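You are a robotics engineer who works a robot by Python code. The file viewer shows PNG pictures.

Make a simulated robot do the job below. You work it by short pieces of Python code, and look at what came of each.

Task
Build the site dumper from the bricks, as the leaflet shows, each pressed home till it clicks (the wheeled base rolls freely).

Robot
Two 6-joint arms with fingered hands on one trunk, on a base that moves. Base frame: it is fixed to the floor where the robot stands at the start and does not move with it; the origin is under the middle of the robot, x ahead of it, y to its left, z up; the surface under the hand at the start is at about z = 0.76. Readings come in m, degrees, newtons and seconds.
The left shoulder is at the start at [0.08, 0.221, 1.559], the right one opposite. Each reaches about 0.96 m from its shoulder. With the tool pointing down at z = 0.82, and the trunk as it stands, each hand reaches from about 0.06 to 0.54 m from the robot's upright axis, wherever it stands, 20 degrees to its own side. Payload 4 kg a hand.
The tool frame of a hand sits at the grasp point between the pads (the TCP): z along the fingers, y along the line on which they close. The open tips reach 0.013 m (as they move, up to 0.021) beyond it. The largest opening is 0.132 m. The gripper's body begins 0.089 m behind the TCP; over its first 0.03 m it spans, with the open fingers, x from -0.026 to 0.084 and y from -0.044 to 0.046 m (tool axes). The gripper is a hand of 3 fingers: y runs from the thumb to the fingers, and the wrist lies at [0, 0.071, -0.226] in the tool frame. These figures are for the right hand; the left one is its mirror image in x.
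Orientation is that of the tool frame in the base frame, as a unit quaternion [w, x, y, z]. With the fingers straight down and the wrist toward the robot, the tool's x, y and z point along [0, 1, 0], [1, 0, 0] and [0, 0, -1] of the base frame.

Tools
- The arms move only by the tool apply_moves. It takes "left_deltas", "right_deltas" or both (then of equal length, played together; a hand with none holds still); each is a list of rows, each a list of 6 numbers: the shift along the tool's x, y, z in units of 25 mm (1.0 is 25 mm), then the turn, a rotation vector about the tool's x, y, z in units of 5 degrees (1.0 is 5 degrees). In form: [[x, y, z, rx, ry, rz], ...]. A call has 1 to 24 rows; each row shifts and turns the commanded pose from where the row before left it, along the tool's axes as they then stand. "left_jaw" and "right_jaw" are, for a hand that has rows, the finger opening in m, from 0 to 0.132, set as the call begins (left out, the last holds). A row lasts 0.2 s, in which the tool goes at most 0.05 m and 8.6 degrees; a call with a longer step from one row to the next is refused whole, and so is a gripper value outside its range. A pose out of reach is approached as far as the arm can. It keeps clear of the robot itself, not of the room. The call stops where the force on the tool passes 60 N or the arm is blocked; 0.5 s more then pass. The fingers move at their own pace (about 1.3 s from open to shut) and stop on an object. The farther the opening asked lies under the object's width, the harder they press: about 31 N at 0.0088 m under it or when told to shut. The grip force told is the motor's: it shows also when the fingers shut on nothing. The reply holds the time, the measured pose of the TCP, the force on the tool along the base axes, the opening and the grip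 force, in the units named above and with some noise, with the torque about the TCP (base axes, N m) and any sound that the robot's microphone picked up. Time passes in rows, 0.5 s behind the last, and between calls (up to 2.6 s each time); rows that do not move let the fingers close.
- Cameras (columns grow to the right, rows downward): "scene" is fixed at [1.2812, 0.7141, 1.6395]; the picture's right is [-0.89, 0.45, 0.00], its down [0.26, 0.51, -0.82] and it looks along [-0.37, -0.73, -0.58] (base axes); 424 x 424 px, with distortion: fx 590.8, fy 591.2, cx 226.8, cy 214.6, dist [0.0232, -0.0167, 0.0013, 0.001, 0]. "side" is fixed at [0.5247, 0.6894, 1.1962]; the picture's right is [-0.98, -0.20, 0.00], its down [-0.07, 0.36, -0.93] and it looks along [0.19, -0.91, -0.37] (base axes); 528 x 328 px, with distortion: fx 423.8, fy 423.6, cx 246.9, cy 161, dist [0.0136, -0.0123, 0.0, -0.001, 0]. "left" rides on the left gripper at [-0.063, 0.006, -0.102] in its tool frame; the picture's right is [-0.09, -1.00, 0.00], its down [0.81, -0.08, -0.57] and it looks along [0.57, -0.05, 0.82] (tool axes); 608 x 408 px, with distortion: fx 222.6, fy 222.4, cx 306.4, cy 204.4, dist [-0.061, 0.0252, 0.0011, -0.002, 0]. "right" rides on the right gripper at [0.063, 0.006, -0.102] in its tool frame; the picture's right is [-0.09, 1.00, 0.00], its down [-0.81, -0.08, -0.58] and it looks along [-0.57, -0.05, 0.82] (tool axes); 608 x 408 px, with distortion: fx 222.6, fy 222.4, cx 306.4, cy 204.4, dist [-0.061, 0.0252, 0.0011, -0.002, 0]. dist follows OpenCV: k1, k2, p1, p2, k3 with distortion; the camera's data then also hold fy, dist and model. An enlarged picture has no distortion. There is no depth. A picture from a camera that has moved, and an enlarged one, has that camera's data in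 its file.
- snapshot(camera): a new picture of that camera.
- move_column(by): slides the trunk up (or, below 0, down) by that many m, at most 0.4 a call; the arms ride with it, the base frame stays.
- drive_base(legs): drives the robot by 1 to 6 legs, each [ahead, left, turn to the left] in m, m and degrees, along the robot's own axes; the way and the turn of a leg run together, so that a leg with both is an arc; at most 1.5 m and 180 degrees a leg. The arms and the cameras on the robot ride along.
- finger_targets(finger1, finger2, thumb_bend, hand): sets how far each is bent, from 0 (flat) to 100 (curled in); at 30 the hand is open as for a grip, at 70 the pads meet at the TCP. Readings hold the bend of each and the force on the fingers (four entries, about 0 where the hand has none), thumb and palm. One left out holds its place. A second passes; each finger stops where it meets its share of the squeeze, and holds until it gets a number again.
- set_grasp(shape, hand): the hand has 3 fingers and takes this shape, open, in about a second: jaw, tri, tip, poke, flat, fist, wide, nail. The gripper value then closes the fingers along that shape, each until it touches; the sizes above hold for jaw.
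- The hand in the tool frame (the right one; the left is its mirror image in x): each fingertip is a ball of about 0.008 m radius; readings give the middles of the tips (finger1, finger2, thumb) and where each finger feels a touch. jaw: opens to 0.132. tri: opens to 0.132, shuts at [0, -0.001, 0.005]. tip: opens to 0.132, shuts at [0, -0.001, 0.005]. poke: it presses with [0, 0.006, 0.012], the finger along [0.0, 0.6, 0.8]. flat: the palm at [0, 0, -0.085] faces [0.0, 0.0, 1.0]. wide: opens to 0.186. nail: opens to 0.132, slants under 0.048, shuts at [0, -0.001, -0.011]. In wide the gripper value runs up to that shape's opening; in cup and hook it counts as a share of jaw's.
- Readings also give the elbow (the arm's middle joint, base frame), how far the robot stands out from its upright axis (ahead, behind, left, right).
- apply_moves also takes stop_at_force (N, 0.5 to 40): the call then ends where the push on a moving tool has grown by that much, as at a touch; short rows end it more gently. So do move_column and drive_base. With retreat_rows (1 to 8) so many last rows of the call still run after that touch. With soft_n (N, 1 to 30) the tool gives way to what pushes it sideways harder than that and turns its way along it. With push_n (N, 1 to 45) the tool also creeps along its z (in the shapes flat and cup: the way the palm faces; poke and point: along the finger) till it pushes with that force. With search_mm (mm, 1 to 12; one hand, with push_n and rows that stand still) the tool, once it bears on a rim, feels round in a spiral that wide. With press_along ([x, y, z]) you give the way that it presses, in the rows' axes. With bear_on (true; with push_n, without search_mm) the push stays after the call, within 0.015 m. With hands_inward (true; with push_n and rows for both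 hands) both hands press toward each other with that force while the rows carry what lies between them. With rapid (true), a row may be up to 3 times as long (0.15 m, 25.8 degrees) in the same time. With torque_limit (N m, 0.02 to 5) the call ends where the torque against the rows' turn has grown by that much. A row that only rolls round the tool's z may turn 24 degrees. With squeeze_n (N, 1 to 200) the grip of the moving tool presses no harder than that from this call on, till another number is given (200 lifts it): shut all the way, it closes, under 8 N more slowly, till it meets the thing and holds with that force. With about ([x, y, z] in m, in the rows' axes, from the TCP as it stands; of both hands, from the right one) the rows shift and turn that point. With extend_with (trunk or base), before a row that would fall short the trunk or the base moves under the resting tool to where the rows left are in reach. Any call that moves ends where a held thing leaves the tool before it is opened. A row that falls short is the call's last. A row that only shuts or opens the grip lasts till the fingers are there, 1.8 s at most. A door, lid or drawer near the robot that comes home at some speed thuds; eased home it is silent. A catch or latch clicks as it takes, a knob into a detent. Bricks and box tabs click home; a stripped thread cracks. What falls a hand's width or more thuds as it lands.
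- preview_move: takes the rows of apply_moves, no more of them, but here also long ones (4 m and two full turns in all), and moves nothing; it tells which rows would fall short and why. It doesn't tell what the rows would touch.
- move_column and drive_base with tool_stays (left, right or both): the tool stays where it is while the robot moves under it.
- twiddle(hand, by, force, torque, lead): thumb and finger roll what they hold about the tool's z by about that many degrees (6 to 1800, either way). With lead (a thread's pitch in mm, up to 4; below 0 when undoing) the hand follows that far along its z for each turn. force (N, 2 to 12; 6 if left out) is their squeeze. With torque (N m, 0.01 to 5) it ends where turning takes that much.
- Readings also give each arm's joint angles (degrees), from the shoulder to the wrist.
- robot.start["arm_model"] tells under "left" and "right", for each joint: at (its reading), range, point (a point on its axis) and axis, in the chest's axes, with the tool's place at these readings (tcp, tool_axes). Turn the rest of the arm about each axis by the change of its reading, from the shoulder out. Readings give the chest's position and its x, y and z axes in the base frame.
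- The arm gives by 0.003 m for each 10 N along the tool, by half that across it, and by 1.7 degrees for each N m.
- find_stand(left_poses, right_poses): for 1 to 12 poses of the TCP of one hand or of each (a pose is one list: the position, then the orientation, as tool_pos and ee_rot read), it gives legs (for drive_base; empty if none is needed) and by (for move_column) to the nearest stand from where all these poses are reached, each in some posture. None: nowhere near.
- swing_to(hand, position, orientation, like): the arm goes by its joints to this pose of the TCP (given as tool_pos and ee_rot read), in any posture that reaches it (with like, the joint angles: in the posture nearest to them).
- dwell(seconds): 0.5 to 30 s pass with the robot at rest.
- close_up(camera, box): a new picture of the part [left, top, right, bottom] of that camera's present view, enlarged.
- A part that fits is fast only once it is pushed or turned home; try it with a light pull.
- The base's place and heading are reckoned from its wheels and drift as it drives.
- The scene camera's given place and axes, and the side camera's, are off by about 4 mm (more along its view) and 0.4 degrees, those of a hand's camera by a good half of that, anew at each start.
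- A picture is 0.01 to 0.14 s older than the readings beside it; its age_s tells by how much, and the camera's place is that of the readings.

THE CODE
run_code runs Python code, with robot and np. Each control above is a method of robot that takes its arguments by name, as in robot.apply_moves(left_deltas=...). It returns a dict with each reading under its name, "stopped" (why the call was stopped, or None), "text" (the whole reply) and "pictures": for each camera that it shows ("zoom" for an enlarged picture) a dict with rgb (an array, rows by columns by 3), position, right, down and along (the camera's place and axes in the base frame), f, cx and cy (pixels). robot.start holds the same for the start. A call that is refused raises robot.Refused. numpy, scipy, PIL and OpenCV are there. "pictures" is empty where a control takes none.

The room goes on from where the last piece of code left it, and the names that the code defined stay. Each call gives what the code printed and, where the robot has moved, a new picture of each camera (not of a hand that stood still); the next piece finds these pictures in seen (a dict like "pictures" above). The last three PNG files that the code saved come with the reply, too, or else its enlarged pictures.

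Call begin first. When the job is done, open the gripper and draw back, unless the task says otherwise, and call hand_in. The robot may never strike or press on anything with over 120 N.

Request:
begin()

```text
The code runs in /workdir/runs/start0.
clock: 0.0
left_tool_pos: [0.5635, -0.0663, 0.9774]
left_ee_rot: [-0.001, 0.707, 0.707, 0.0]
left_contact_force: [0.7, -0.3, -0.2]
left_moment: [0.01, 0.02, 0.01]
left_grip_width: 0.1316
left_grasp_force: 0.0
left_shape: jaw
left_bend: [30.0, 30.0, 30.0]
left_finger forces: [0.0, 0.0, 0.0, 0.0, 0.0, 0.1]
left_fingertips: [[-0.0118, 0.0744, 0.0056], [0.0127, 0.074, 0.005], [-0.0002, -0.0754, 0.0041]]
left_joint angles: [-27.4, 47.4, 0.0, 27.2, 18.3, -110.2, 28.1]
left_elbow: [0.347, 0.0834, 1.3368]
right_tool_pos: [0.2143, -0.6245, 0.9414]
right_ee_rot: [-0.001, 0.707, 0.707, 0.0]
right_contact_force: [0.3, 0.6, -0.8]
right_moment: [0.02, 0.05, 0.0]
right_grip_width: 0.132
right_grasp_force: 0.1
right_shape: jaw
right_bend: [30.0, 30.0, 30.0]
right_finger forces: [0.0, 0.0, 0.1, 0.1, 0.0, 0.0]
right_fingertips: [[0.0123, 0.074, 0.0054], [-0.012, 0.0743, 0.0053], [0.0007, -0.0751, 0.004]]
right_joint angles: [63.2, 10.8, 0.0, 80.8, -37.1, -108.1, -69.8]
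right_elbow: [0.1294, -0.3171, 1.1973]
trunk travel left (down, up): [-0.811, 0.029]
robot x, y, heading: [-0.0014, 0.0007, -0.1]
stands out: [0.7, 0.29, 0.315, 0.675]
chest position: [0.0036, -0.0032, 1.559]
chest axes: [[1.0, 0.0, -0.0024], [0.0, 1.0, 0.0017], [0.0024, -0.0017, 1.0]]
at 0 s; pictures: scene, right, left, side
```

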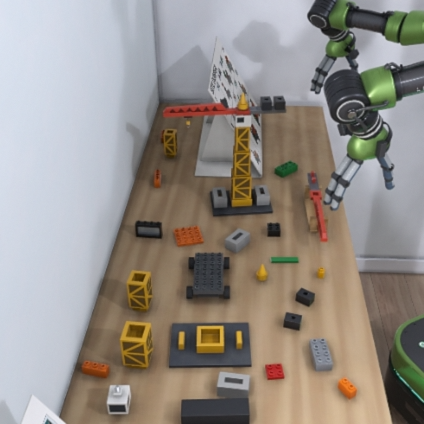

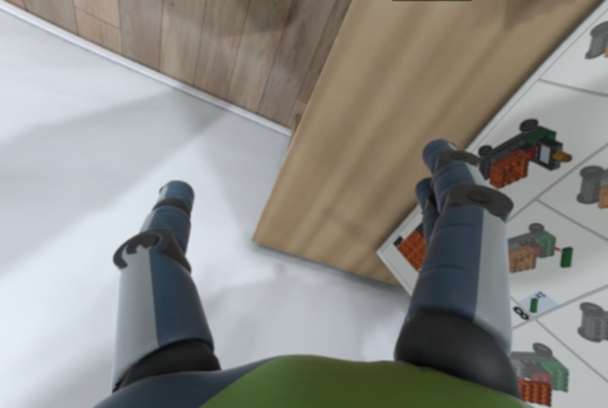

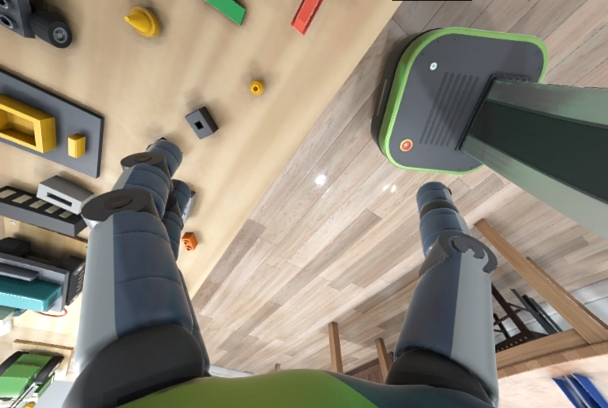

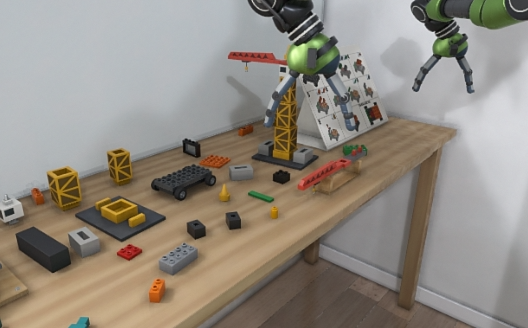

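```python
import numpy as np, json
from PIL import Image
print({k:(v if k not in('pictures',) else list(v)) for k,v in robot.start.items() if k!='text'})
def save(p,name):
    Image.fromarray(np.asarray(p['rgb']).astype('uint8')).save(name)
r=robot.close_up(camera='side',box=[290,40,400,160]); save(r['pictures']['zoom'],'a.png')
r=robot.close_up(camera='scene',box=[110,150,350,390]); save(r['pictures']['zoom'],'b.png')
r=robot.close_up(camera='right',box=[370,0,608,408]); save(r['pictures']['zoom'],'c.png')
print({k:v for k,v in r['pictures']['zoom'].items() if k!='rgb'}, r['pictures']['zoom']['rgb'].shape)
```

```text
{'stopped': None, 'clock': 0.0, 'left_tool_pos': [0.5635, -0.0663, 0.9774], 'left_ee_rot': [-0.001, 0.707, 0.707, 0.0], 'left_contact_force': [0.7, -0.3, -0.2], 'left_moment': [0.01, 0.02, 0.01], 'left_grip_width': 0.1316, 'left_grasp_force': 0.0, 'left_shape': 'jaw', 'left_bend': [30.0, 30.0, 30.0], 'left_finger forces': [0.0, 0.0, 0.0, 0.0, 0.0, 0.1], 'left_fingertips': [[-0.0118, 0.0744, 0.0056], [0.0127, 0.074, 0.005], [-0.0002, -0.0754, 0.0041]], 'left_joint angles': [-27.4, 47.4, 0.0, 27.2, 18.3, -110.2, 28.1], 'left_elbow': [0.347, 0.0834, 1.3368], 'right_tool_pos': [0.2143, -0.6245, 0.9414], 'right_ee_rot': [-0.001, 0.707, 0.707, 0.0], 'right_contact_force': [0.3, 0.6, -0.8], 'right_moment': [0.02, 0.05, 0.0], 'right_grip_width': 0.132, 'right_grasp_force': 0.1, 'right_shape': 'jaw', 'right_bend': [30.0, 30.0, 30.0], 'right_finger forces': [0.0, 0.0, 0.1, 0.1, 0.0, 0.0], 'right_fingertips': [[0.0123, 0.074, 0.0054], [-0.012, 0.0743, 0.0053], [0.0007, -0.0751, 0.004]], 'right_joint angles': [63.2, 10.8, 0.0, 80.8, -37.1, -108.1, -69.8], 'right_elbow': [0.1294, -0.3171, 1.1973], 'trunk travel left (down, up)': [-0.811, 0.029], 'robot x, y, heading':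 [-0.0014, 0.0007, -0.1], 'stands out': [0.7, 0.29, 0.315, 0.675], 'chest position': [0.0036, -0.0032, 1.559], 'chest axes': [[1.0, 0.0, -0.0024], [0.0, 1.0, 0.0017], [0.0024, -0.0017, 1.0]], 'pictures': ['scene', 'right', 'left', 'side'], 'arm_model': {'left': {'at': [-27.36, 47.38, 0.0, 27.2, 18.33, -110.21, 28.15], 'range': [[-107.0, 107.0], [-66.0, 124.0], [0.0, 0.0], [2.0, 147.0], [-164.0, 164.0], [-115.0, 115.0], [-172.0, 172.0]], 'point': [[0.0761, 0.2237, 0.1035], [0.0763, 0.2235, -0.0001], [0.15, 0.1854, -0.076], [0.3447, 0.0845, -0.2252], [0.4296, 0.0406, -0.2906], [0.6289, -0.0626, -0.3518], [0.5841, -0.0627, -0.4056]], 'axis': [[-0.0024, 0.0017, 1.0], [-0.4596, -0.8881, 0.0005], [0.0, 0.0, 0.0], [-0.4596, -0.8881, 0.0005], [-0.8568, 0.4435, 0.2631], [-0.3627, -0.881, 0.3039], [0.64, 0.0015, 0.7684]], 'slides': [False, False, False, False, False, False, False], 'tcp': [0.559, -0.063, -0.5776], 'tool_axes': [[0.0002, 1.0, -0.0022], [1.0, -0.0002, 0.0036], [0.0036, -0.0022, -1.0]]}, 'right': {'at': [63.2, 10.76, 0.0, 80.82, -37.06, -108.06, -69.8], 'range': [[-107.0, 107.0], [-66.0, 124.0], [0.0, 0.0], [2.0, 147.0], [-164.0, 164.0], [-115.0, 115.0], [-172.0, 172.0]], 'point': [[0.0761, -0.2179, 0.1043], [0.0763, -0.2181, 0.0007], [0.0861, -0.2371, -0.1098], [0.1256, -0.3145, -0.3603], [0.1754, -0.4132, -0.3949], [0.2802, -0.6207, -0.3879], [0.2354, -0.6208, -0.4417]], 'axis': [[0.0024, -0.0017, -1.0], [-0.8926, -0.4508, -0.0013], [0.0, 0.0, 0.0], [-0.8926, -0.4508, -0.0013], [0.4506, -0.8922, 0.0303], [-0.7212, -0.3438, 0.6014], [-0.6399, -0.0019, -0.7685]], 'slides': [False, False, False, False, False, False, False], 'tcp': [0.2104, -0.6212, -0.6138], 'tool_axes': [[0.0001, 1.0, -0.0025], [1.0, -0.0001, 0.0038], [0.0038, -0.0025, -1.0]]}}}
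{'position': array([ 0.2208, -0.5618,  1.0427]), 'right': array([ 0.9957, -0.0932, -0.0022]), 'down': array([-0.0749, -0.8146,  0.5752]), 'along': array([-0.0554, -0.5725, -0.818 ]), 'f': 215.0, 'cx': 301.9, 'cy': 205.8, 'age_s': 0.038} (410, 608, 3)
at 0 s; pictures: a.png, b.png, c.png
```

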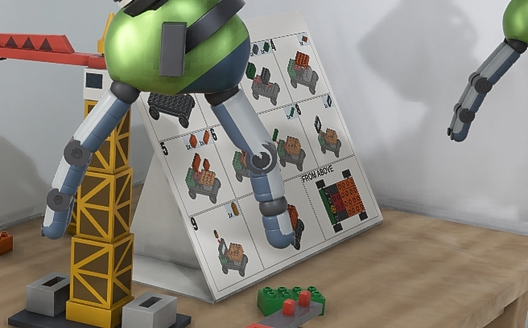

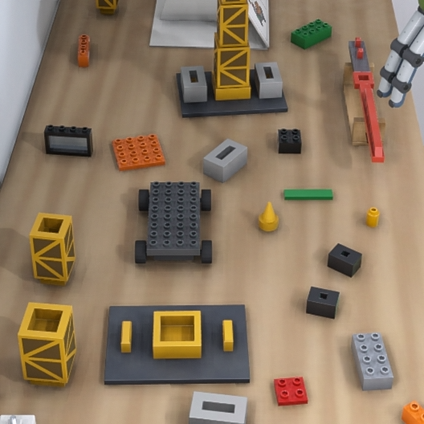

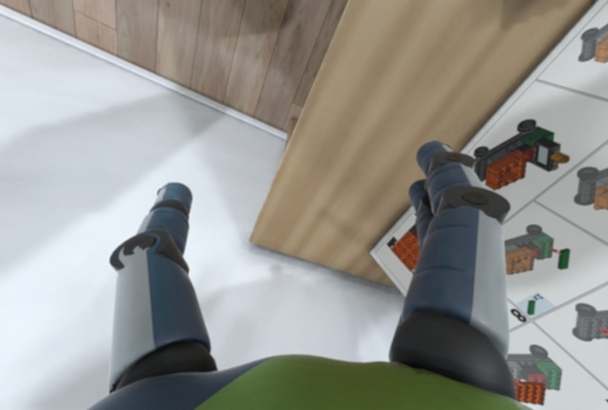

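```python
import cv2
from scipy.spatial.transform import Rotation as Rot
def ray(p,u,v):
    fx=p['f']; fy=p.get('fy',fx)
    if p.get('dist') is not None:
        K=np.array([[fx,0,p['cx']],[0,fy,p['cy']],[0,0,1.]])
        x,y=cv2.undistortPoints(np.array([[[u,v]]],float),K,np.array(p['dist'],float))[0,0]
    else:
        x,y=(u-p['cx'])/fx,(v-p['cy'])/fy
    d=x*np.array(p['right'])+y*np.array(p['down'])+np.array(p['along'])
    return np.array(p['position'],float),d/np.linalg.norm(d)
def onz(p,u,v,z=0.76):
    o,d=ray(p,u,v); return o+d*(z-o[2])/d[2]
def proj(p,X):
    X=np.atleast_2d(np.array(X,float))-np.array(p['position'])
    c=np.stack([X@np.array(p['right']),X@np.array(p['down']),X@np.array(p['along'])],1)
    fx=p['f']; fy=p.get('fy',fx)
    K=np.array([[fx,0,p['cx']],[0,fy,p['cy']],[0,0,1.]])
    D=np.array(p['dist'],float) if p.get('dist') is not None else np.zeros(5)
    return cv2.projectPoints(c,np.zeros(3),np.zeros(3),K,D)[0][:,0]
def tri(obs):
    A=np.zeros((3,3));b=np.zeros(3);rs=[]
    for p,u,v in obs:
        o,d=ray(p,u,v);M=np.eye(3)-np.outer(d,d);A+=M;b+=M@o;rs.append((o,M))
    X=np.linalg.solve(A,b)
    return X,[round(float(np.linalg.norm(M@(X-o))),4) for o,M in rs]
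np.set_printoptions(precision=4,suppress=True,linewidth=150)
P0=robot.start['pictures']
print({k:v for k,v in P0['scene'].items() if k!='rgb'})
sc=P0['scene'];sd=P0['side']
for n,a,b in [('red2x2',(275,371),(129,251)),('grey2x4',(321,352),(178,256)),('orange1x2',(347,386),(157,288)),('yel',(321.5,271),(275,211)),('green2x4',(287,168),(355,150)),('orangeplate',(188,235),(215,160)),('base',(208,271),(184,176)),('black2x2',(274,227),(282,175)),('greentile',(285,260),(261,196)),('window',(148,224),(191,141)),('leaflet_corner',(262,177),(334,149)),('leaflet top',(217,37),(361,53)),('cranetop',(243,96),(286,45))]:
    print(n,*tri([(sc,*a),(sd,*b)]))
for uv in [(163,107),(323,107),(390,424),(60,415),(196,176),(262,177)]: print(uv,onz(sc,*uv))
r=robot.close_up(camera='side',box=[310,50,400,150]); save(r['pictures']['zoom'],'a.png')
```

```text
{'position': array([1.2812, 0.7141, 1.6395]), 'right': array([-0.8909,  0.4541,  0.    ]), 'down': array([ 0.2614,  0.5129, -0.8177]), 'along': array([-0.3713, -0.7285, -0.5757]), 'f': 590.8, 'cx': 226.8, 'cy': 214.6, 'fy': 591.2, 'dist': array([ 0.0232, -0.0167,  0.0013,  0.001 ,  0.    ]), 'model': 'radial', 'age_s': 0.072}
red2x2 [0.8641 0.0949 0.7605] [0.0012, 0.0012]
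grey2x4 [0.7669 0.103  0.7697] [0.0001, 0.0001]
orange1x2 [0.7697 0.1894 0.7682] [0.0004, 0.0004]
yel [ 0.626  -0.0991  0.765 ] [0.0009, 0.0009]
green2x4 [ 0.4477 -0.5333  0.7582] [0.0012, 0.0012]
orangeplate [ 0.8349 -0.3724  0.7566] [0.0027, 0.0027]
base [ 0.8626 -0.1988  0.7814] [0.0014, 0.0014]
black2x2 [ 0.6354 -0.2928  0.7643] [0.0006, 0.0006]
greentile [ 0.6708 -0.1817  0.7544] [0.002, 0.002]
window [ 0.9197 -0.4187  0.7901] [0.004, 0.004]
leaflet_corner [ 0.5126 -0.5604  0.7398] [0.0093, 0.0093]
leaflet top [ 0.426  -1.042   0.9819] [0.0066, 0.0066]
cranetop [ 0.6532 -0.4314  1.0664] [0.0029, 0.0029]
(163, 107) [ 0.6164 -1.0802  0.76  ]
(323, 107) [ 0.1201 -0.8265  0.76  ]
(390, 424) [0.7477 0.283  0.76  ]
(60, 415) [1.2477 0.0084 0.76  ]
(196, 176) [ 0.7054 -0.6089  0.76  ]
(262, 177) [ 0.5406 -0.5187  0.76  ]
at 0 s; pictures: a.png
```

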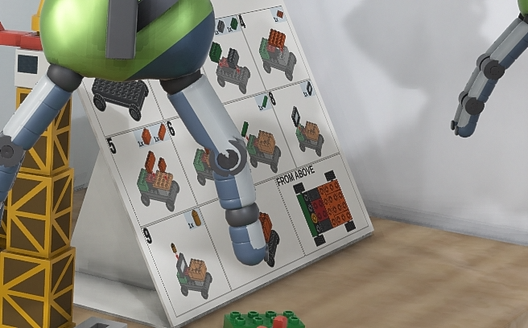

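```python
S=dict(robot.start)
def upd(r):
    for k,v in r.items():
        if k not in('pictures',): S[k]=v
    return r
def q2R(q): return Rot.from_quat([q[1],q[2],q[3],q[0]]).as_matrix()
def R2q(R):
    q=Rot.from_matrix(R).as_quat(); return [float(q[3]),float(q[0]),float(q[1]),float(q[2])]
def pose(h): return np.array(S[h+'_tool_pos'],float),q2R(S[h+'_ee_rot'])
def rows_to(p0,R0,p1,R1,step=0.03,astep=7.0,nmin=1):
    rv=Rot.from_matrix(R0.T@R1).as_rotvec()
    n=max(nmin,int(np.ceil(np.linalg.norm(p1-p0)/step)),int(np.ceil(np.degrees(np.linalg.norm(rv))/astep)))
    rows=[];R=R0.copy();dR=Rot.from_rotvec(rv/n).as_matrix()
    for i in range(n):
        d=R.T@((p1-p0)/n)
        rows.append([float(x) for x in list(d/0.025)+list(np.degrees(rv/n)/5)])
        R=R@dR
    return rows
def st(h,r=None):
    p,R=pose(h)
    print(h,'t',S['clock'],'p',p,'z',R[:,2].round(3),'yaw_y',round(np.degrees(np.arctan2(R[1,1],R[0,1])),2),'F',S[h+'_contact_force'],'w',S[h+'_grip_width'],'gf',S[h+'_grasp_force'],'stop',S['stopped'])
def play(h,rows,jaw=None,**kw):
    r=None
    for i in range(0,len(rows),24):
        a={h+'_deltas':rows[i:i+24]}
        if jaw is not None: a[h+'_jaw']=float(jaw)
        r=upd(robot.apply_moves(**a,**kw))
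        if r['stopped']: print('STOPPED',r['stopped']);break
    return r
def goto(h,p=None,R=None,step=0.03,astep=7.0,jaw=None,quiet=False,nmin=1,**kw):
    p0,R0=pose(h)
    p=p0 if p is None else np.array(p,float); R=R0 if R is None else R
    r=play(h,rows_to(p0,R0,p,R,step,astep,nmin),jaw=jaw,**kw)
    if not quiet: st(h)
    return r
def prev(h,p,R=None):
    p0,R0=pose(h); R=R0 if R is None else R
    rows=rows_to(p0,R0,np.array(p,float),R,10,1000,nmin=8)
    r=robot.preview_move(**{h+'_deltas':rows}); print(r['text'])
def Rdown(yaw):
    a=np.radians(yaw); y=np.array([np.cos(a),np.sin(a),0]); z=np.array([0,0,-1.]); return np.stack([np.cross(y,z),y,z],1)
def zoom(cam,box,name=None):
    r=robot.close_up(camera=cam,box=[int(round(b)) for b in box]); p=r['pictures']['zoom']
    if name: save(p,name)
    return p
def snap(cam):
    r=robot.snapshot(camera=cam); return r['pictures'][cam]
prev('left',[0.45,0.1,1.1])
r=goto('left',[0.45,0.1,1.1]); print(r['text'])
zoom('side',[300,50,400,150],'a.png');
```

```text
left hand would fall short: row 1, 2, 3, 4, 5, 6, 7, 8 (row 1: joint 5 at its end (1 is at the shoulder); short by 0.017 m and 0.0 degrees; no clear posture reaches the last pose from here; it does with the base 0.424 m ahead and -0.424 to the left; with extend_with the robot looks for a place from which the rows are in reach)
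left fingertips at the last pose, as now bent (base frame): [[0.522, 0.089, 1.097], [0.522, 0.113, 1.097], [0.373, 0.101, 1.098]]
left t 0.9 p [ 0.5578 -0.0572  0.9833] z [-0.001  0.001 -1.   ] yaw_y 0.0 F [-0.4, -0.5, 0.5] w 0.1316 gf 0.1 stop None
clock: 0.9
left_tool_pos: [0.5578, -0.0572, 0.9833]
left_ee_rot: [-0.001, 0.707, 0.707, 0.0]
left_contact_force: [-0.4, -0.5, 0.5]
left_moment: [0.0, -0.02, -0.02]
left_grip_width: 0.1316
left_grasp_force: 0.1
left_shape: jaw
left_bend: [30.0, 30.0, 30.0]
left_finger forces: [0.0, 0.0, 0.0, 0.0, 0.0, 0.1]
left_fingertips: [[-0.0118, 0.0744, 0.0056], [0.0127, 0.074, 0.005], [-0.0002, -0.0754, 0.0041]]
left_joint angles: [-26.9, 42.8, 0.0, 36.9, 18.8, -115.3, 29.5]
left_elbow: [0.3345, 0.0909, 1.3089]
left hand out of reach, approached as far as the arm can: row 1 (row 1: joint 5 at its end (1 is at the shoulder); short by 0.018 m and 0.0 degrees)
right_tool_pos: [0.2142, -0.6243, 0.9414]
right_ee_rot: [-0.001, 0.707, 0.707, 0.0]
right_contact_force: [0.3, 0.5, 0.7]
right_moment: [-0.01, -0.03, 0.0]
right_grip_width: 0.132
right_grasp_force: 0.0
right_shape: jaw
right_bend: [30.0, 30.0, 30.0]
right_finger forces: [0.0, 0.0, 0.1, 0.0, 0.0, 0.0]
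right_fingertips: [[0.0123, 0.074, 0.0054], [-0.012, 0.0743, 0.0053], [0.0007, -0.0751, 0.004]]
right_joint angles: [63.2, 10.8, 0.0, 80.7, -37.1, -108.1, -69.8]
right_elbow: [0.1275, -0.3152, 1.1944]
left joints allow a turn about the tool's z of: [0.0, -140.0]
trunk travel left (down, up): [-0.811, 0.029]
robot x, y, heading: [-0.0014, 0.0007, -0.1]
stands out: [0.694, 0.29, 0.315, 0.675]
chest position: [0.0035, -0.0031, 1.559]
chest axes: [[1.0, 0.0, -0.0023], [0.0, 1.0, 0.0017], [0.0023, -0.0017, 1.0]]
at 1 s; pictures: scene, left, side, a.png
```

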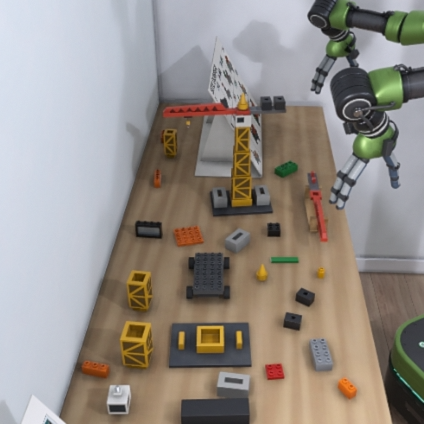

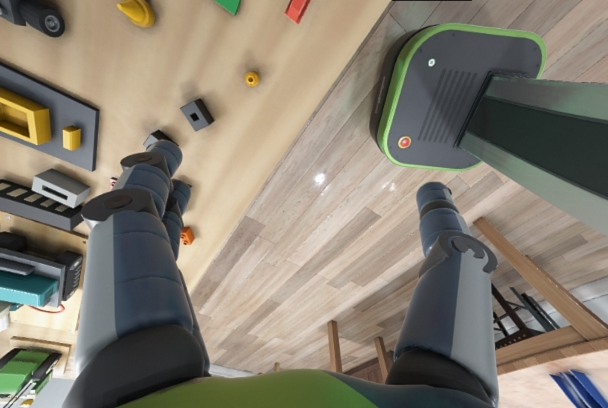

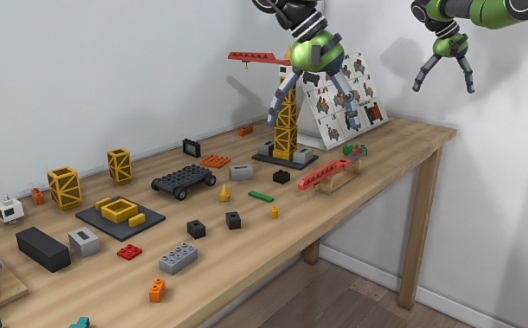

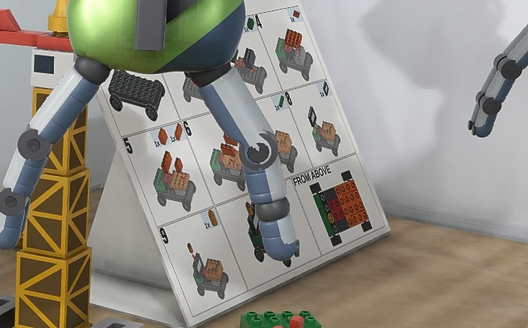

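```python
AM=robot.start['arm_model']
from scipy.optimize import least_squares
def fk(h,q,full=False):
    m=AM[h];R=np.eye(3);t=np.zeros(3);pts=[]
    for i in range(7):
        pt=np.array(m['point'][i]); pts.append(R@pt+t)
        a=np.array(m['axis'][i],float)
        if np.linalg.norm(a)<.5: continue
        Ri=Rot.from_rotvec(a/np.linalg.norm(a)*np.radians(q[i]-m['at'][i])).as_matrix()
        t=R@(pt-Ri@pt)+t;R=R@Ri
    p=R@np.array(m['tcp'])+t;Rt=R@np.array(m['tool_axes']).T
    return (p,Rt,np.array(pts)) if full else (p,Rt)
def chest(): return np.array(S['chest position']),np.array(S['chest axes']).T
def chest_at(x,y,hd,z):
    return np.array([x,y,z]),Rot.from_euler('z',hd,degrees=True).as_matrix()
IDX=[0,1,3,4,5,6]
def ik(h,p,R,q0=None,ch=None):
    c,C=ch if ch is not None else chest()
    pl=C.T@(np.array(p)-c);Rl=C.T@R
    q0=np.array(S[h+'_joint angles'] if q0 is None else q0,float)
    rg=np.array(AM[h]['range'])[IDX]
    def f(x):
        q=np.zeros(7);q[IDX]=x;pp,RR=fk(h,q)
        return np.r_[pp-pl,0.2*Rot.from_matrix(RR@Rl.T).as_rotvec()]
    s=least_squares(f,np.clip(q0[IDX],rg[:,0]+.01,rg[:,1]-.01),bounds=(rg[:,0],rg[:,1]),x_scale=50,max_nfev=60)
    q=np.zeros(7);q[IDX]=s.x
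    return q,float(np.linalg.norm(s.fun))
def ik_all(h,p,R,ch=None,n=10):
    rg=np.array(AM[h]['range']);rs=np.random.RandomState(0);out=[]
    for i in range(n):
        q0=rg[:,0]+(rg[:,1]-rg[:,0])*(0.1+0.8*rs.rand(7)); q0[0]*=.4;q0[1]=30;q0[3]=60
        q,e=ik(h,p,R,q0,ch)
        if e<1e-3 and not any(np.abs(q-o).max()<2 for o in out): out.append(q)
    return out
def armpts(h,q,ch=None):
    c,C=ch if ch is not None else chest()
    return fk(h,q,True)[2]@C.T+c
c,C=chest();p,R=fk('left',S['left_joint angles']);print(C@p+c,pose('left')[0])
import time;t=time.time()
for yaw in range(-180,180,45):
    print(yaw,[q.round(0).tolist() for q in ik_all('left',[0.55,0.0,0.95],Rdown(yaw),n=6)])
print(time.time()-t)
```

```text
[ 0.5551 -0.0567  0.9858] [ 0.5578 -0.0572  0.9833]
-180 [[-29.0, 12.0, 0.0, 81.0, 158.0, 58.0, 35.0], [-29.0, 12.0, 0.0, 81.0, -21.0, -58.0, -145.0]]
-135 [[-33.0, 19.0, 0.0, 70.0, -39.0, -82.0, -99.0], [-33.0, 19.0, 0.0, 70.0, 141.0, 82.0, 81.0]]
-90 [[-32.0, 29.0, 0.0, 54.0, -34.0, -105.0, -61.0], [-32.0, 29.0, 0.0, 54.0, 146.0, 105.0, 119.0]]
-45 []
0 [[-22.0, 37.0, 0.0, 41.0, 16.0, -115.0, 24.0]]
45 [[-18.0, 28.0, 0.0, 56.0, 36.0, -102.0, 65.0], [-18.0, 28.0, 0.0, 56.0, -144.0, 102.0, -115.0]]
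90 [[-18.0, 18.0, 0.0, 72.0, -141.0, 79.0, -76.0], [-18.0, 18.0, 0.0, 72.0, 39.0, -79.0, 104.0]]
135 [[-22.0, 11.0, 0.0, 81.0, -162.0, 56.0, -28.0], [-22.0, 11.0, 0.0, 81.0, 18.0, -56.0, 152.0]]
3.6482510566711426
at 1 s; pictures: none, as the robot has not moved
```

```python
prev('left',[0.50,0.12,1.0],Rdown(100))
goto('left',[0.56,-0.02,0.985],Rdown(70))
goto('left',[0.42,0.22,1.0],Rdown(130))
print(S['left_joint angles'])
zoom('side',[305,48,395,152],'a.png');
```

```text
left hand would fall short: row 1, 2, 3 (row 1: joint 5 at its end (1 is at the shoulder); short by 0.019 m and 9.0 degrees; another posture of the arm reaches the last pose; with extend_with the robot looks for a place from which the rows are in reach)
left fingertips at the last pose, as now bent (base frame): [[0.498, 0.195, 0.997], [0.474, 0.191, 0.997], [0.512, 0.046, 0.998]]
left t 4.5 p [ 0.559  -0.02    0.9864] z [-0.004  0.001 -1.   ] yaw_y 70.08 F [0.3, 0.7, 0.4] w 0.1316 gf 0.0 stop None
left t 7.1 p [0.4215 0.2199 1.0019] z [ 0.003 -0.003 -1.   ] yaw_y 129.52 F [0.5, -0.3, -0.5] w 0.1316 gf 0.0 stop None
[11.0, -12.2, 0.0, 115.8, 35.0, -82.9, 120.7]
at 7 s; pictures: scene, left, side, a.png
```

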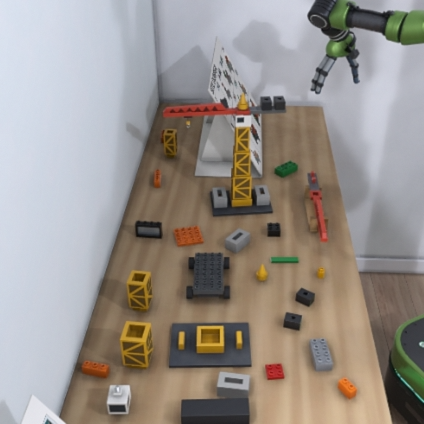

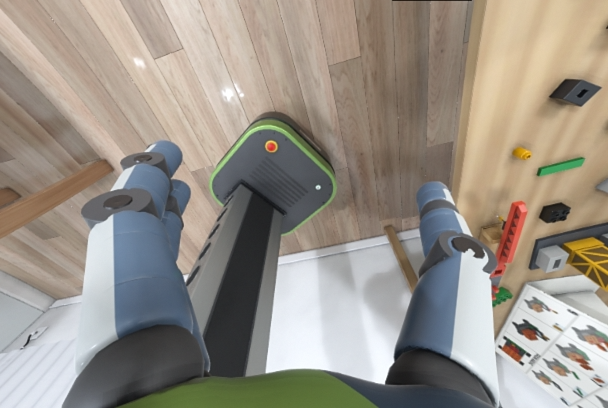

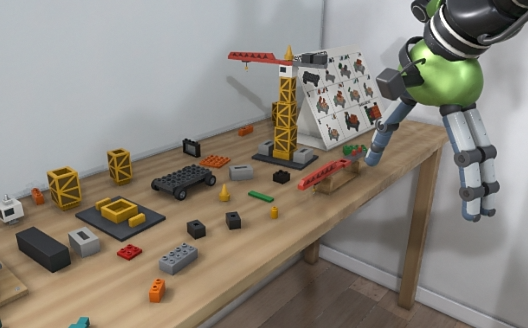

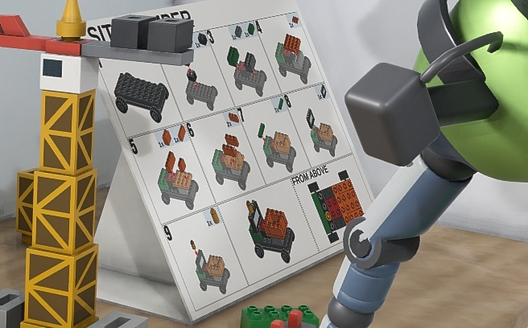

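```python
U=np.array([0.870,-0.492,0]);V=np.array([0.492,0.870,0]);Z=np.array([0,0,1.])
def uv(X): X=np.array(X);return np.array([X@U,X@V,X[2]])
def W(u,v,z): return u*U+v*V+z*Z
a=onz(sd,334,149);b=onz(sd,388,121);print(a,b,uv(a),uv(b))
print(uv(onz(sc,262,177)),uv(onz(sc,196,176)))
print(uv([0.6532,-0.4314,1.0664]),uv(pose('right')[0]))
CAM={'right':np.array([0.063,0.006,-0.102]),'left':np.array([-0.063,0.006,-0.102])}
def tilt(R,ax,deg): return Rot.from_rotvec(np.array(ax)/np.linalg.norm(ax)*np.radians(deg)).as_matrix()@R
R=tilt(Rdown(60.5),V,-30);print(R[:,2])
cam=W(0.55,-0.37,0.99); p=cam-R@CAM['right'];print(p,uv(p))
prev('right',p,R)
print(ik('right',p,R))
```

```text
[ 0.5085 -0.5279  0.76  ] [ 0.3205 -0.8677  0.76  ] [ 0.7021 -0.2091  0.76  ] [ 0.7057 -0.5973  0.76  ]
[ 0.7255 -0.1853  0.76  ] [ 0.9133 -0.1827  0.76  ]
[ 0.7805 -0.0539  1.0664] [ 0.4933 -0.4376  0.9416]
[ 0.4352 -0.2461 -0.866 ]
[ 0.3854 -0.6497  0.9332] [ 0.6549 -0.3756  0.9332]
every row is in reach
right fingertips at the last pose, as now bent (base frame): [[0.415, -0.581, 0.924], [0.433, -0.591, 0.936], [0.35, -0.715, 0.931]]
(array([ 52.0576,   2.9448,   0.    ,  83.531 , -35.5182, -50.2913, -87.3063]), 6.618526177199673e-10)
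at 7 s; pictures: scene, side
```

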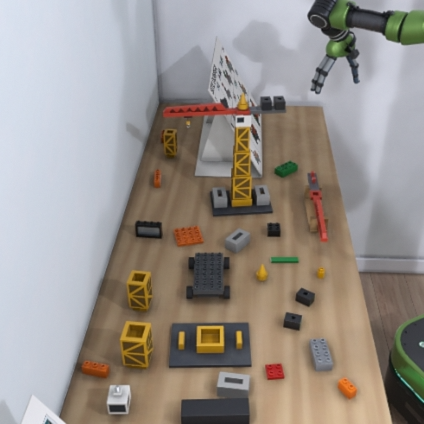

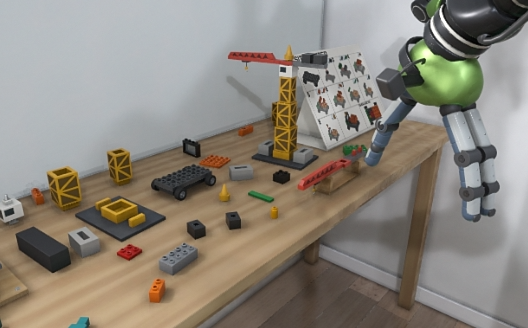

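```python
cam=W(0.53,-0.40,0.985); p=cam-R@CAM['right']
goto('right',p,R)
upd(robot.set_grasp(shape='wide',hand='right'))
pr=snap('right')
Image.fromarray(pr['rgb'][::-1,::-1]).resize((1216,816),Image.LANCZOS).save('a.png')
```

```text
right t 10.5 p [ 0.3526 -0.6661  0.9277] z [ 0.433 -0.249 -0.866] yaw_y 60.24 F [-0.7, 0.2, -0.1] w 0.132 gf 0.0 stop None
at 11 s; pictures: scene, right, side, a.png
```

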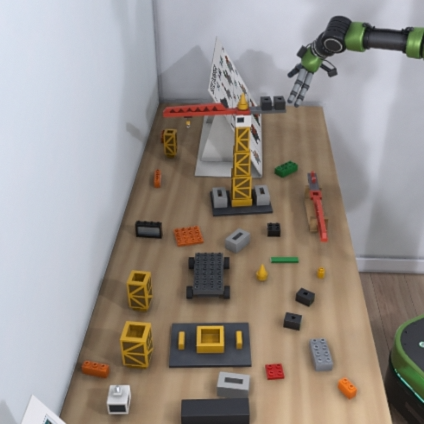

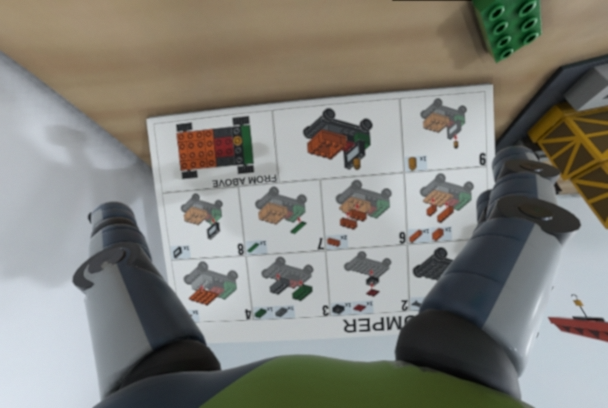

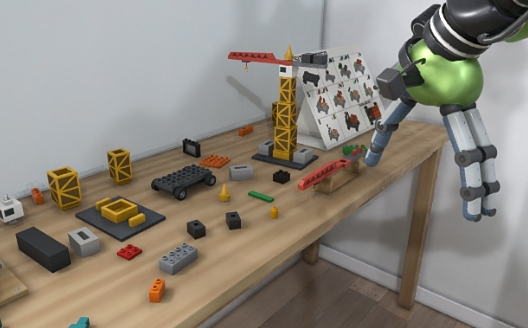

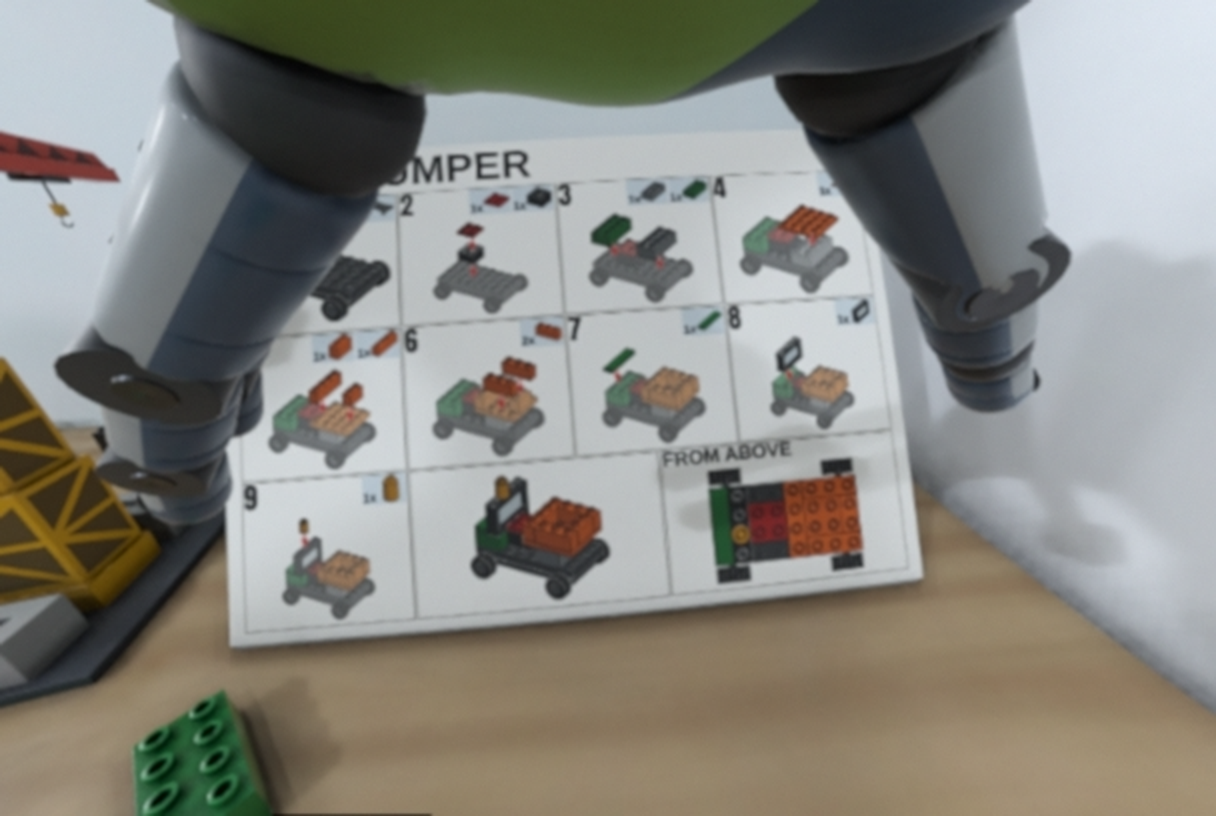

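```python
def zc(cam,cx,cy,w=102,flip=True):
    h=w*408/608
    p=zoom(cam,[cx-w/2,cy-h/2,cx+w/2,cy+h/2]); im=np.asarray(p['rgb']).astype('uint8')
    return im[::-1,::-1] if flip else im
def grid(ims,name,nc=2):
    H=max(i.shape[0] for i in ims);Wd=max(i.shape[1] for i in ims);nr=(len(ims)+nc-1)//nc
    o=np.zeros((H*nr,Wd*nc,3),'uint8')
    for k,i in enumerate(ims): o[(k//nc)*H:(k//nc)*H+i.shape[0],(k%nc)*Wd:(k%nc)*Wd+i.shape[1]]=i
    Image.fromarray(o).save(name)
cs=[(367,280),(290,287),(212,290),(445,208),(360,213),(280,218),(205,222),(447,135),(338,140),(215,150)]
ims=[zc('right',*c,w=110) for c in cs]
grid(ims[:4],'a.png');grid(ims[4:8],'b.png');grid(ims[8:],'c.png')
```

```text
at 11 s; pictures: a.png, b.png, c.png
```

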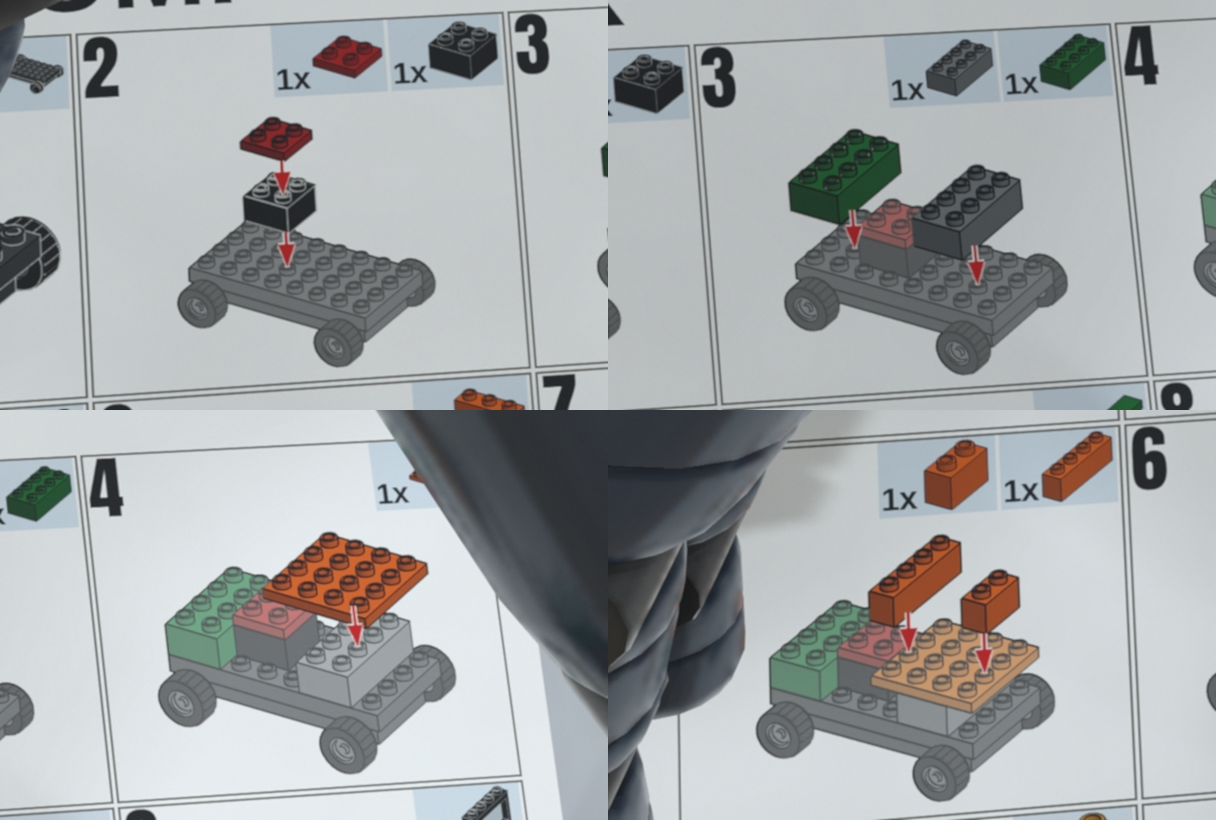

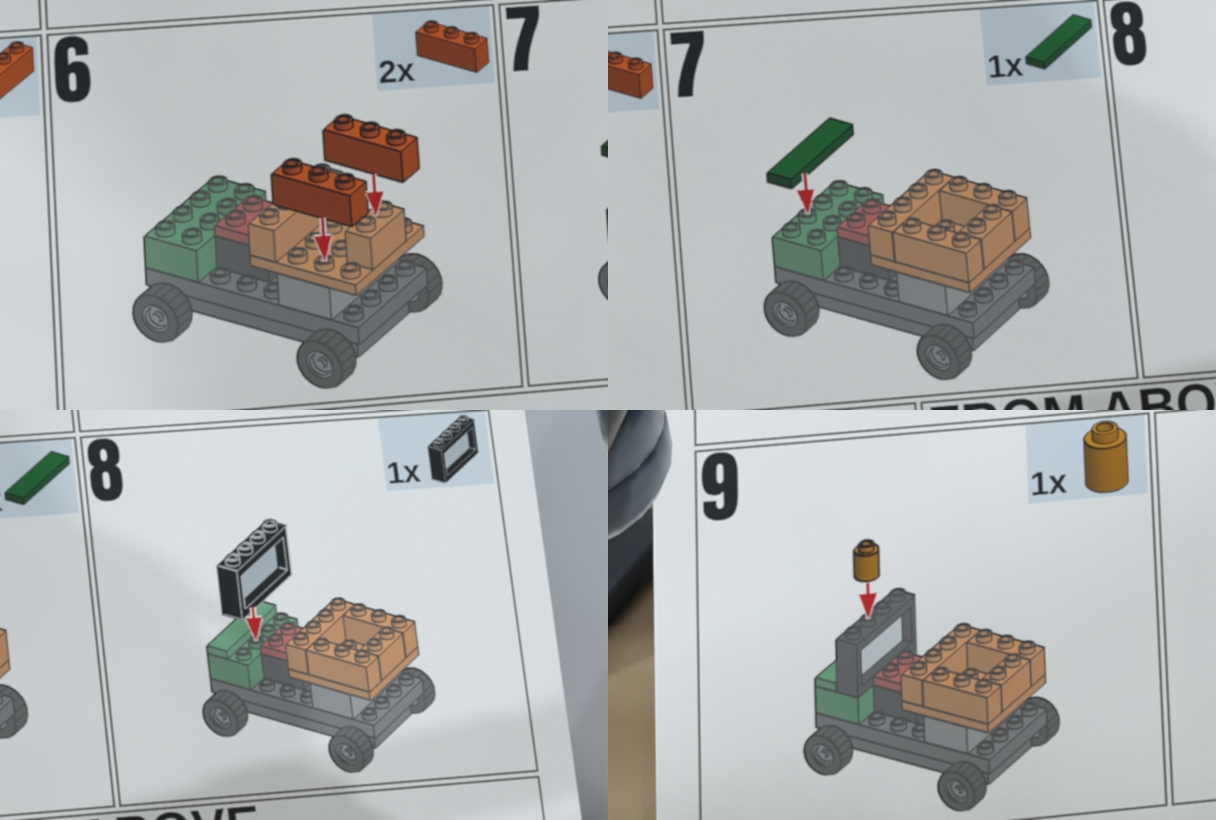

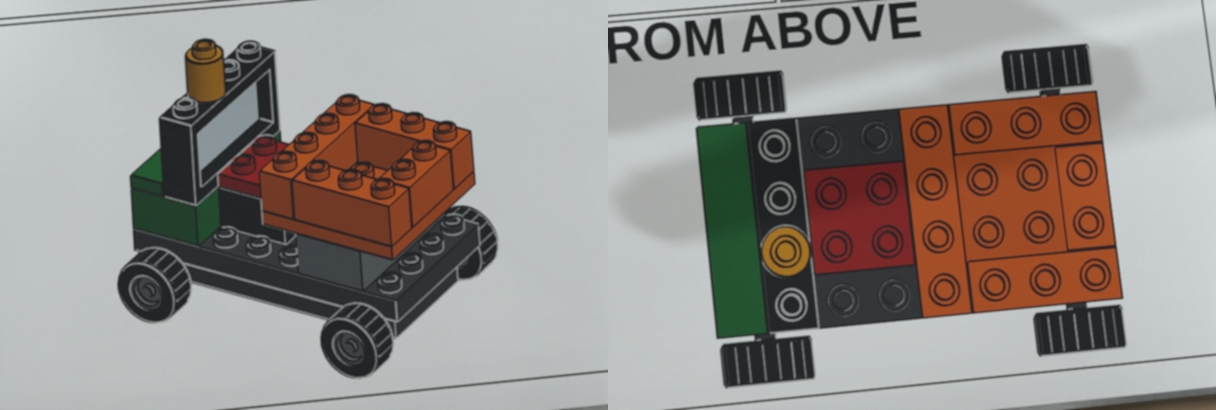

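```python
ims=[zc('right',435,275,110)]
def zs(cam,box): return np.asarray(zoom(cam,box)['rgb']).astype('uint8')
grid([zs('scene',b) for b in ([140,90,260,210],[240,140,360,260],[120,190,240,310],[230,230,380,410],[50,300,174,424],[150,300,274,424])],'a.png',3)
grid([zs('side',b) for b in ([0,150,160,250],[0,230,160,328],[150,110,290,200],[240,130,400,230])],'b.png',2)
grid(ims,'c.png',1)
```

```text
at 11 s; pictures: a.png, b.png, c.png
```

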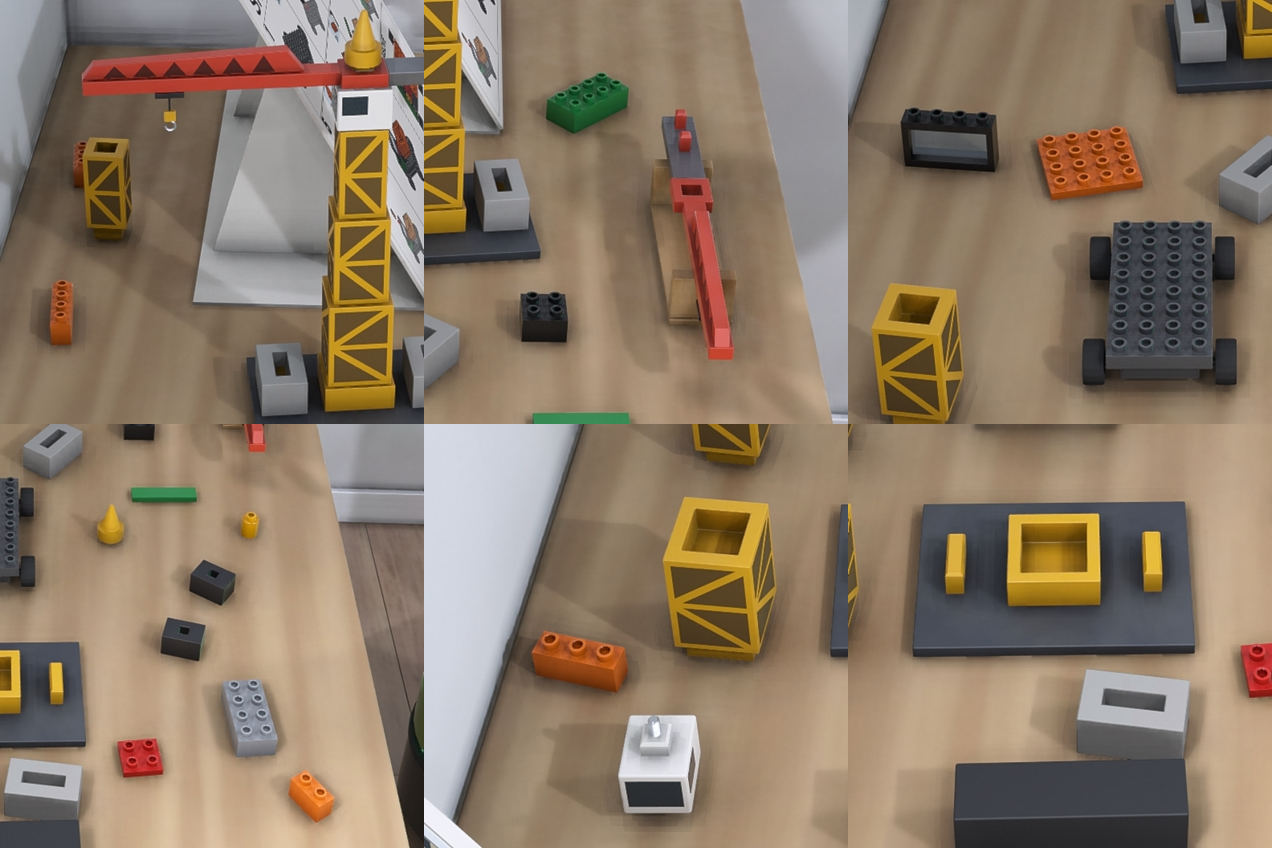

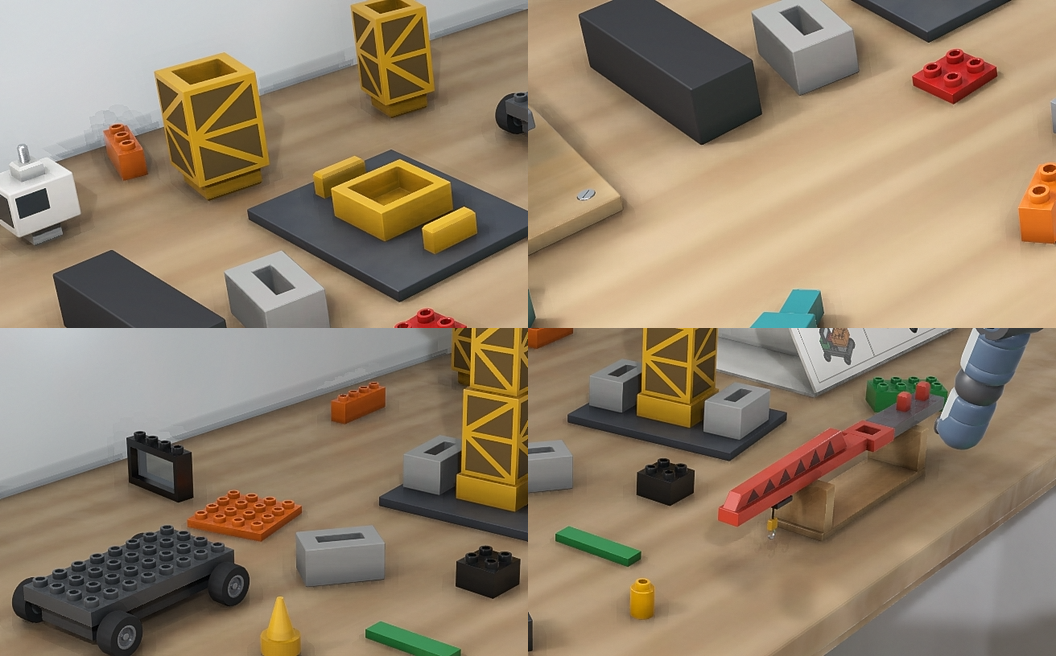

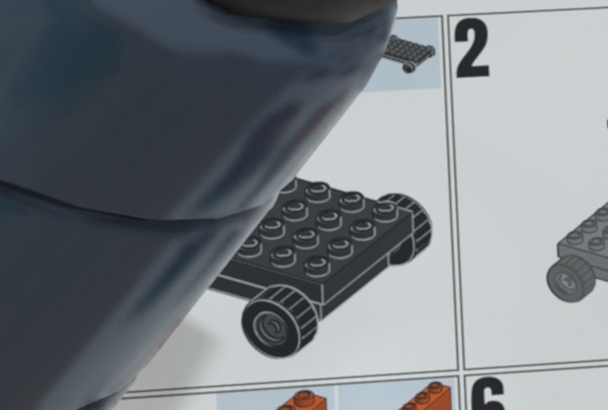

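```python
def zp(box,x,y,W_=424,H_=424):
    return None
pz={}
for n,b in dict(A=[140,90,260,210],B=[240,140,360,260],C=[120,190,240,310],D=[230,230,380,410],E=[50,300,174,424]).items(): pz[n]=zoom('scene',b)
L=[('or1x3 far top far end','A',80,146,.781),('or1x3 far bottom near end','A',78,186,.76),('mast top','A',107,147,.84),('mast foot','A',108,238,.76),('or1x4 top','A',62,300,.781),('jib tip','A',85,92,1.03),('leafbase back','A',193,301,.76),('leafbase far','A',226,92,.76),
('green','B',587-424,91,.781),('black','B',543-424,301,.781),('jib2 a','B',680-424,117,.81),('jib2 b','B',720-424,350,.81),
('window','C',948-848,116,.80),('plate','C',1088-848,158,.768),('base','C',1161-848,286,.79),('mast2','C',912-848,303,.84),
('tile','D',164,492-424,.766),('yellow','D',250,517-424,.781),('red','D',139,752-424,.768),('grey','D',248,708-424,.781),('or1x2','D',312,788-424,.781),('cone','D',110,535-424,.77),
('or1x3','E',578-424,646-424,.781),('mast3','E',718-424,530-424,.84),('cab','E',660-424,745-424,.80)]
for n,k,x,y,z in L: print(n,uv(onz(pz[k],x,y,z)))
for e in [(163,107),(60,415),(323,107),(390,424)]: print(uv(onz(sc,*e)))
print(uv(tri([(sc,164,112),(sd,229,58)])[0]),uv(tri([(sc,285,105),(sd,326,60)])[0]),uv(tri([(sc,217,37),(sd,303,54)])[0]))
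```

```text
or1x3 far top far end [ 1.038  -0.4125  0.781 ]
or1x3 far bottom near end [ 1.0363 -0.3767  0.76  ]
mast top [ 0.9965 -0.2973  0.84  ]
mast foot [ 0.9986 -0.2856  0.76  ]
or1x4 top [ 1.0173 -0.1492  0.781 ]
jib tip [ 0.9653 -0.0075  1.03  ]
leafbase back [ 0.9176 -0.1865  0.76  ]
leafbase far [ 0.9197 -0.5711  0.76  ]
green [ 0.6574 -0.2153  0.781 ]
black [0.6991 0.0744 0.781 ]
jib2 a [ 0.5914 -0.1295  0.81  ]
jib2 b [0.5873 0.1633 0.81  ]
window [1.0032 0.1035 0.8   ]
plate [0.9081 0.1047 0.768 ]
base [0.8462 0.2633 0.79  ]
mast2 [0.9845 0.3428 0.84  ]
tile [0.6754 0.1848 0.766 ]
yellow [0.5973 0.2367 0.781 ]
red [0.7071 0.5115 0.768 ]
grey [0.6194 0.4738 0.781 ]
or1x2 [0.5777 0.5515 0.781 ]
cone [0.7288 0.2554 0.77  ]
or1x3 [1.0389 0.5266 0.781 ]
mast3 [0.9628 0.4943 0.84  ]
cab [0.9772 0.604  0.8   ]
[ 1.0678 -0.6365  0.76  ]
[1.0813 0.6212 0.76  ]
[ 0.5112 -0.66    0.76  ]
[0.5112 0.6141 0.76  ]
[ 0.9715 -0.0455  1.0205] [ 0.6779 -0.0827  1.0338] [ 0.8727 -0.3137  1.0616]
at 11 s; pictures: 044_zoom.png, 045_zoom.png, 046_zoom.png
```

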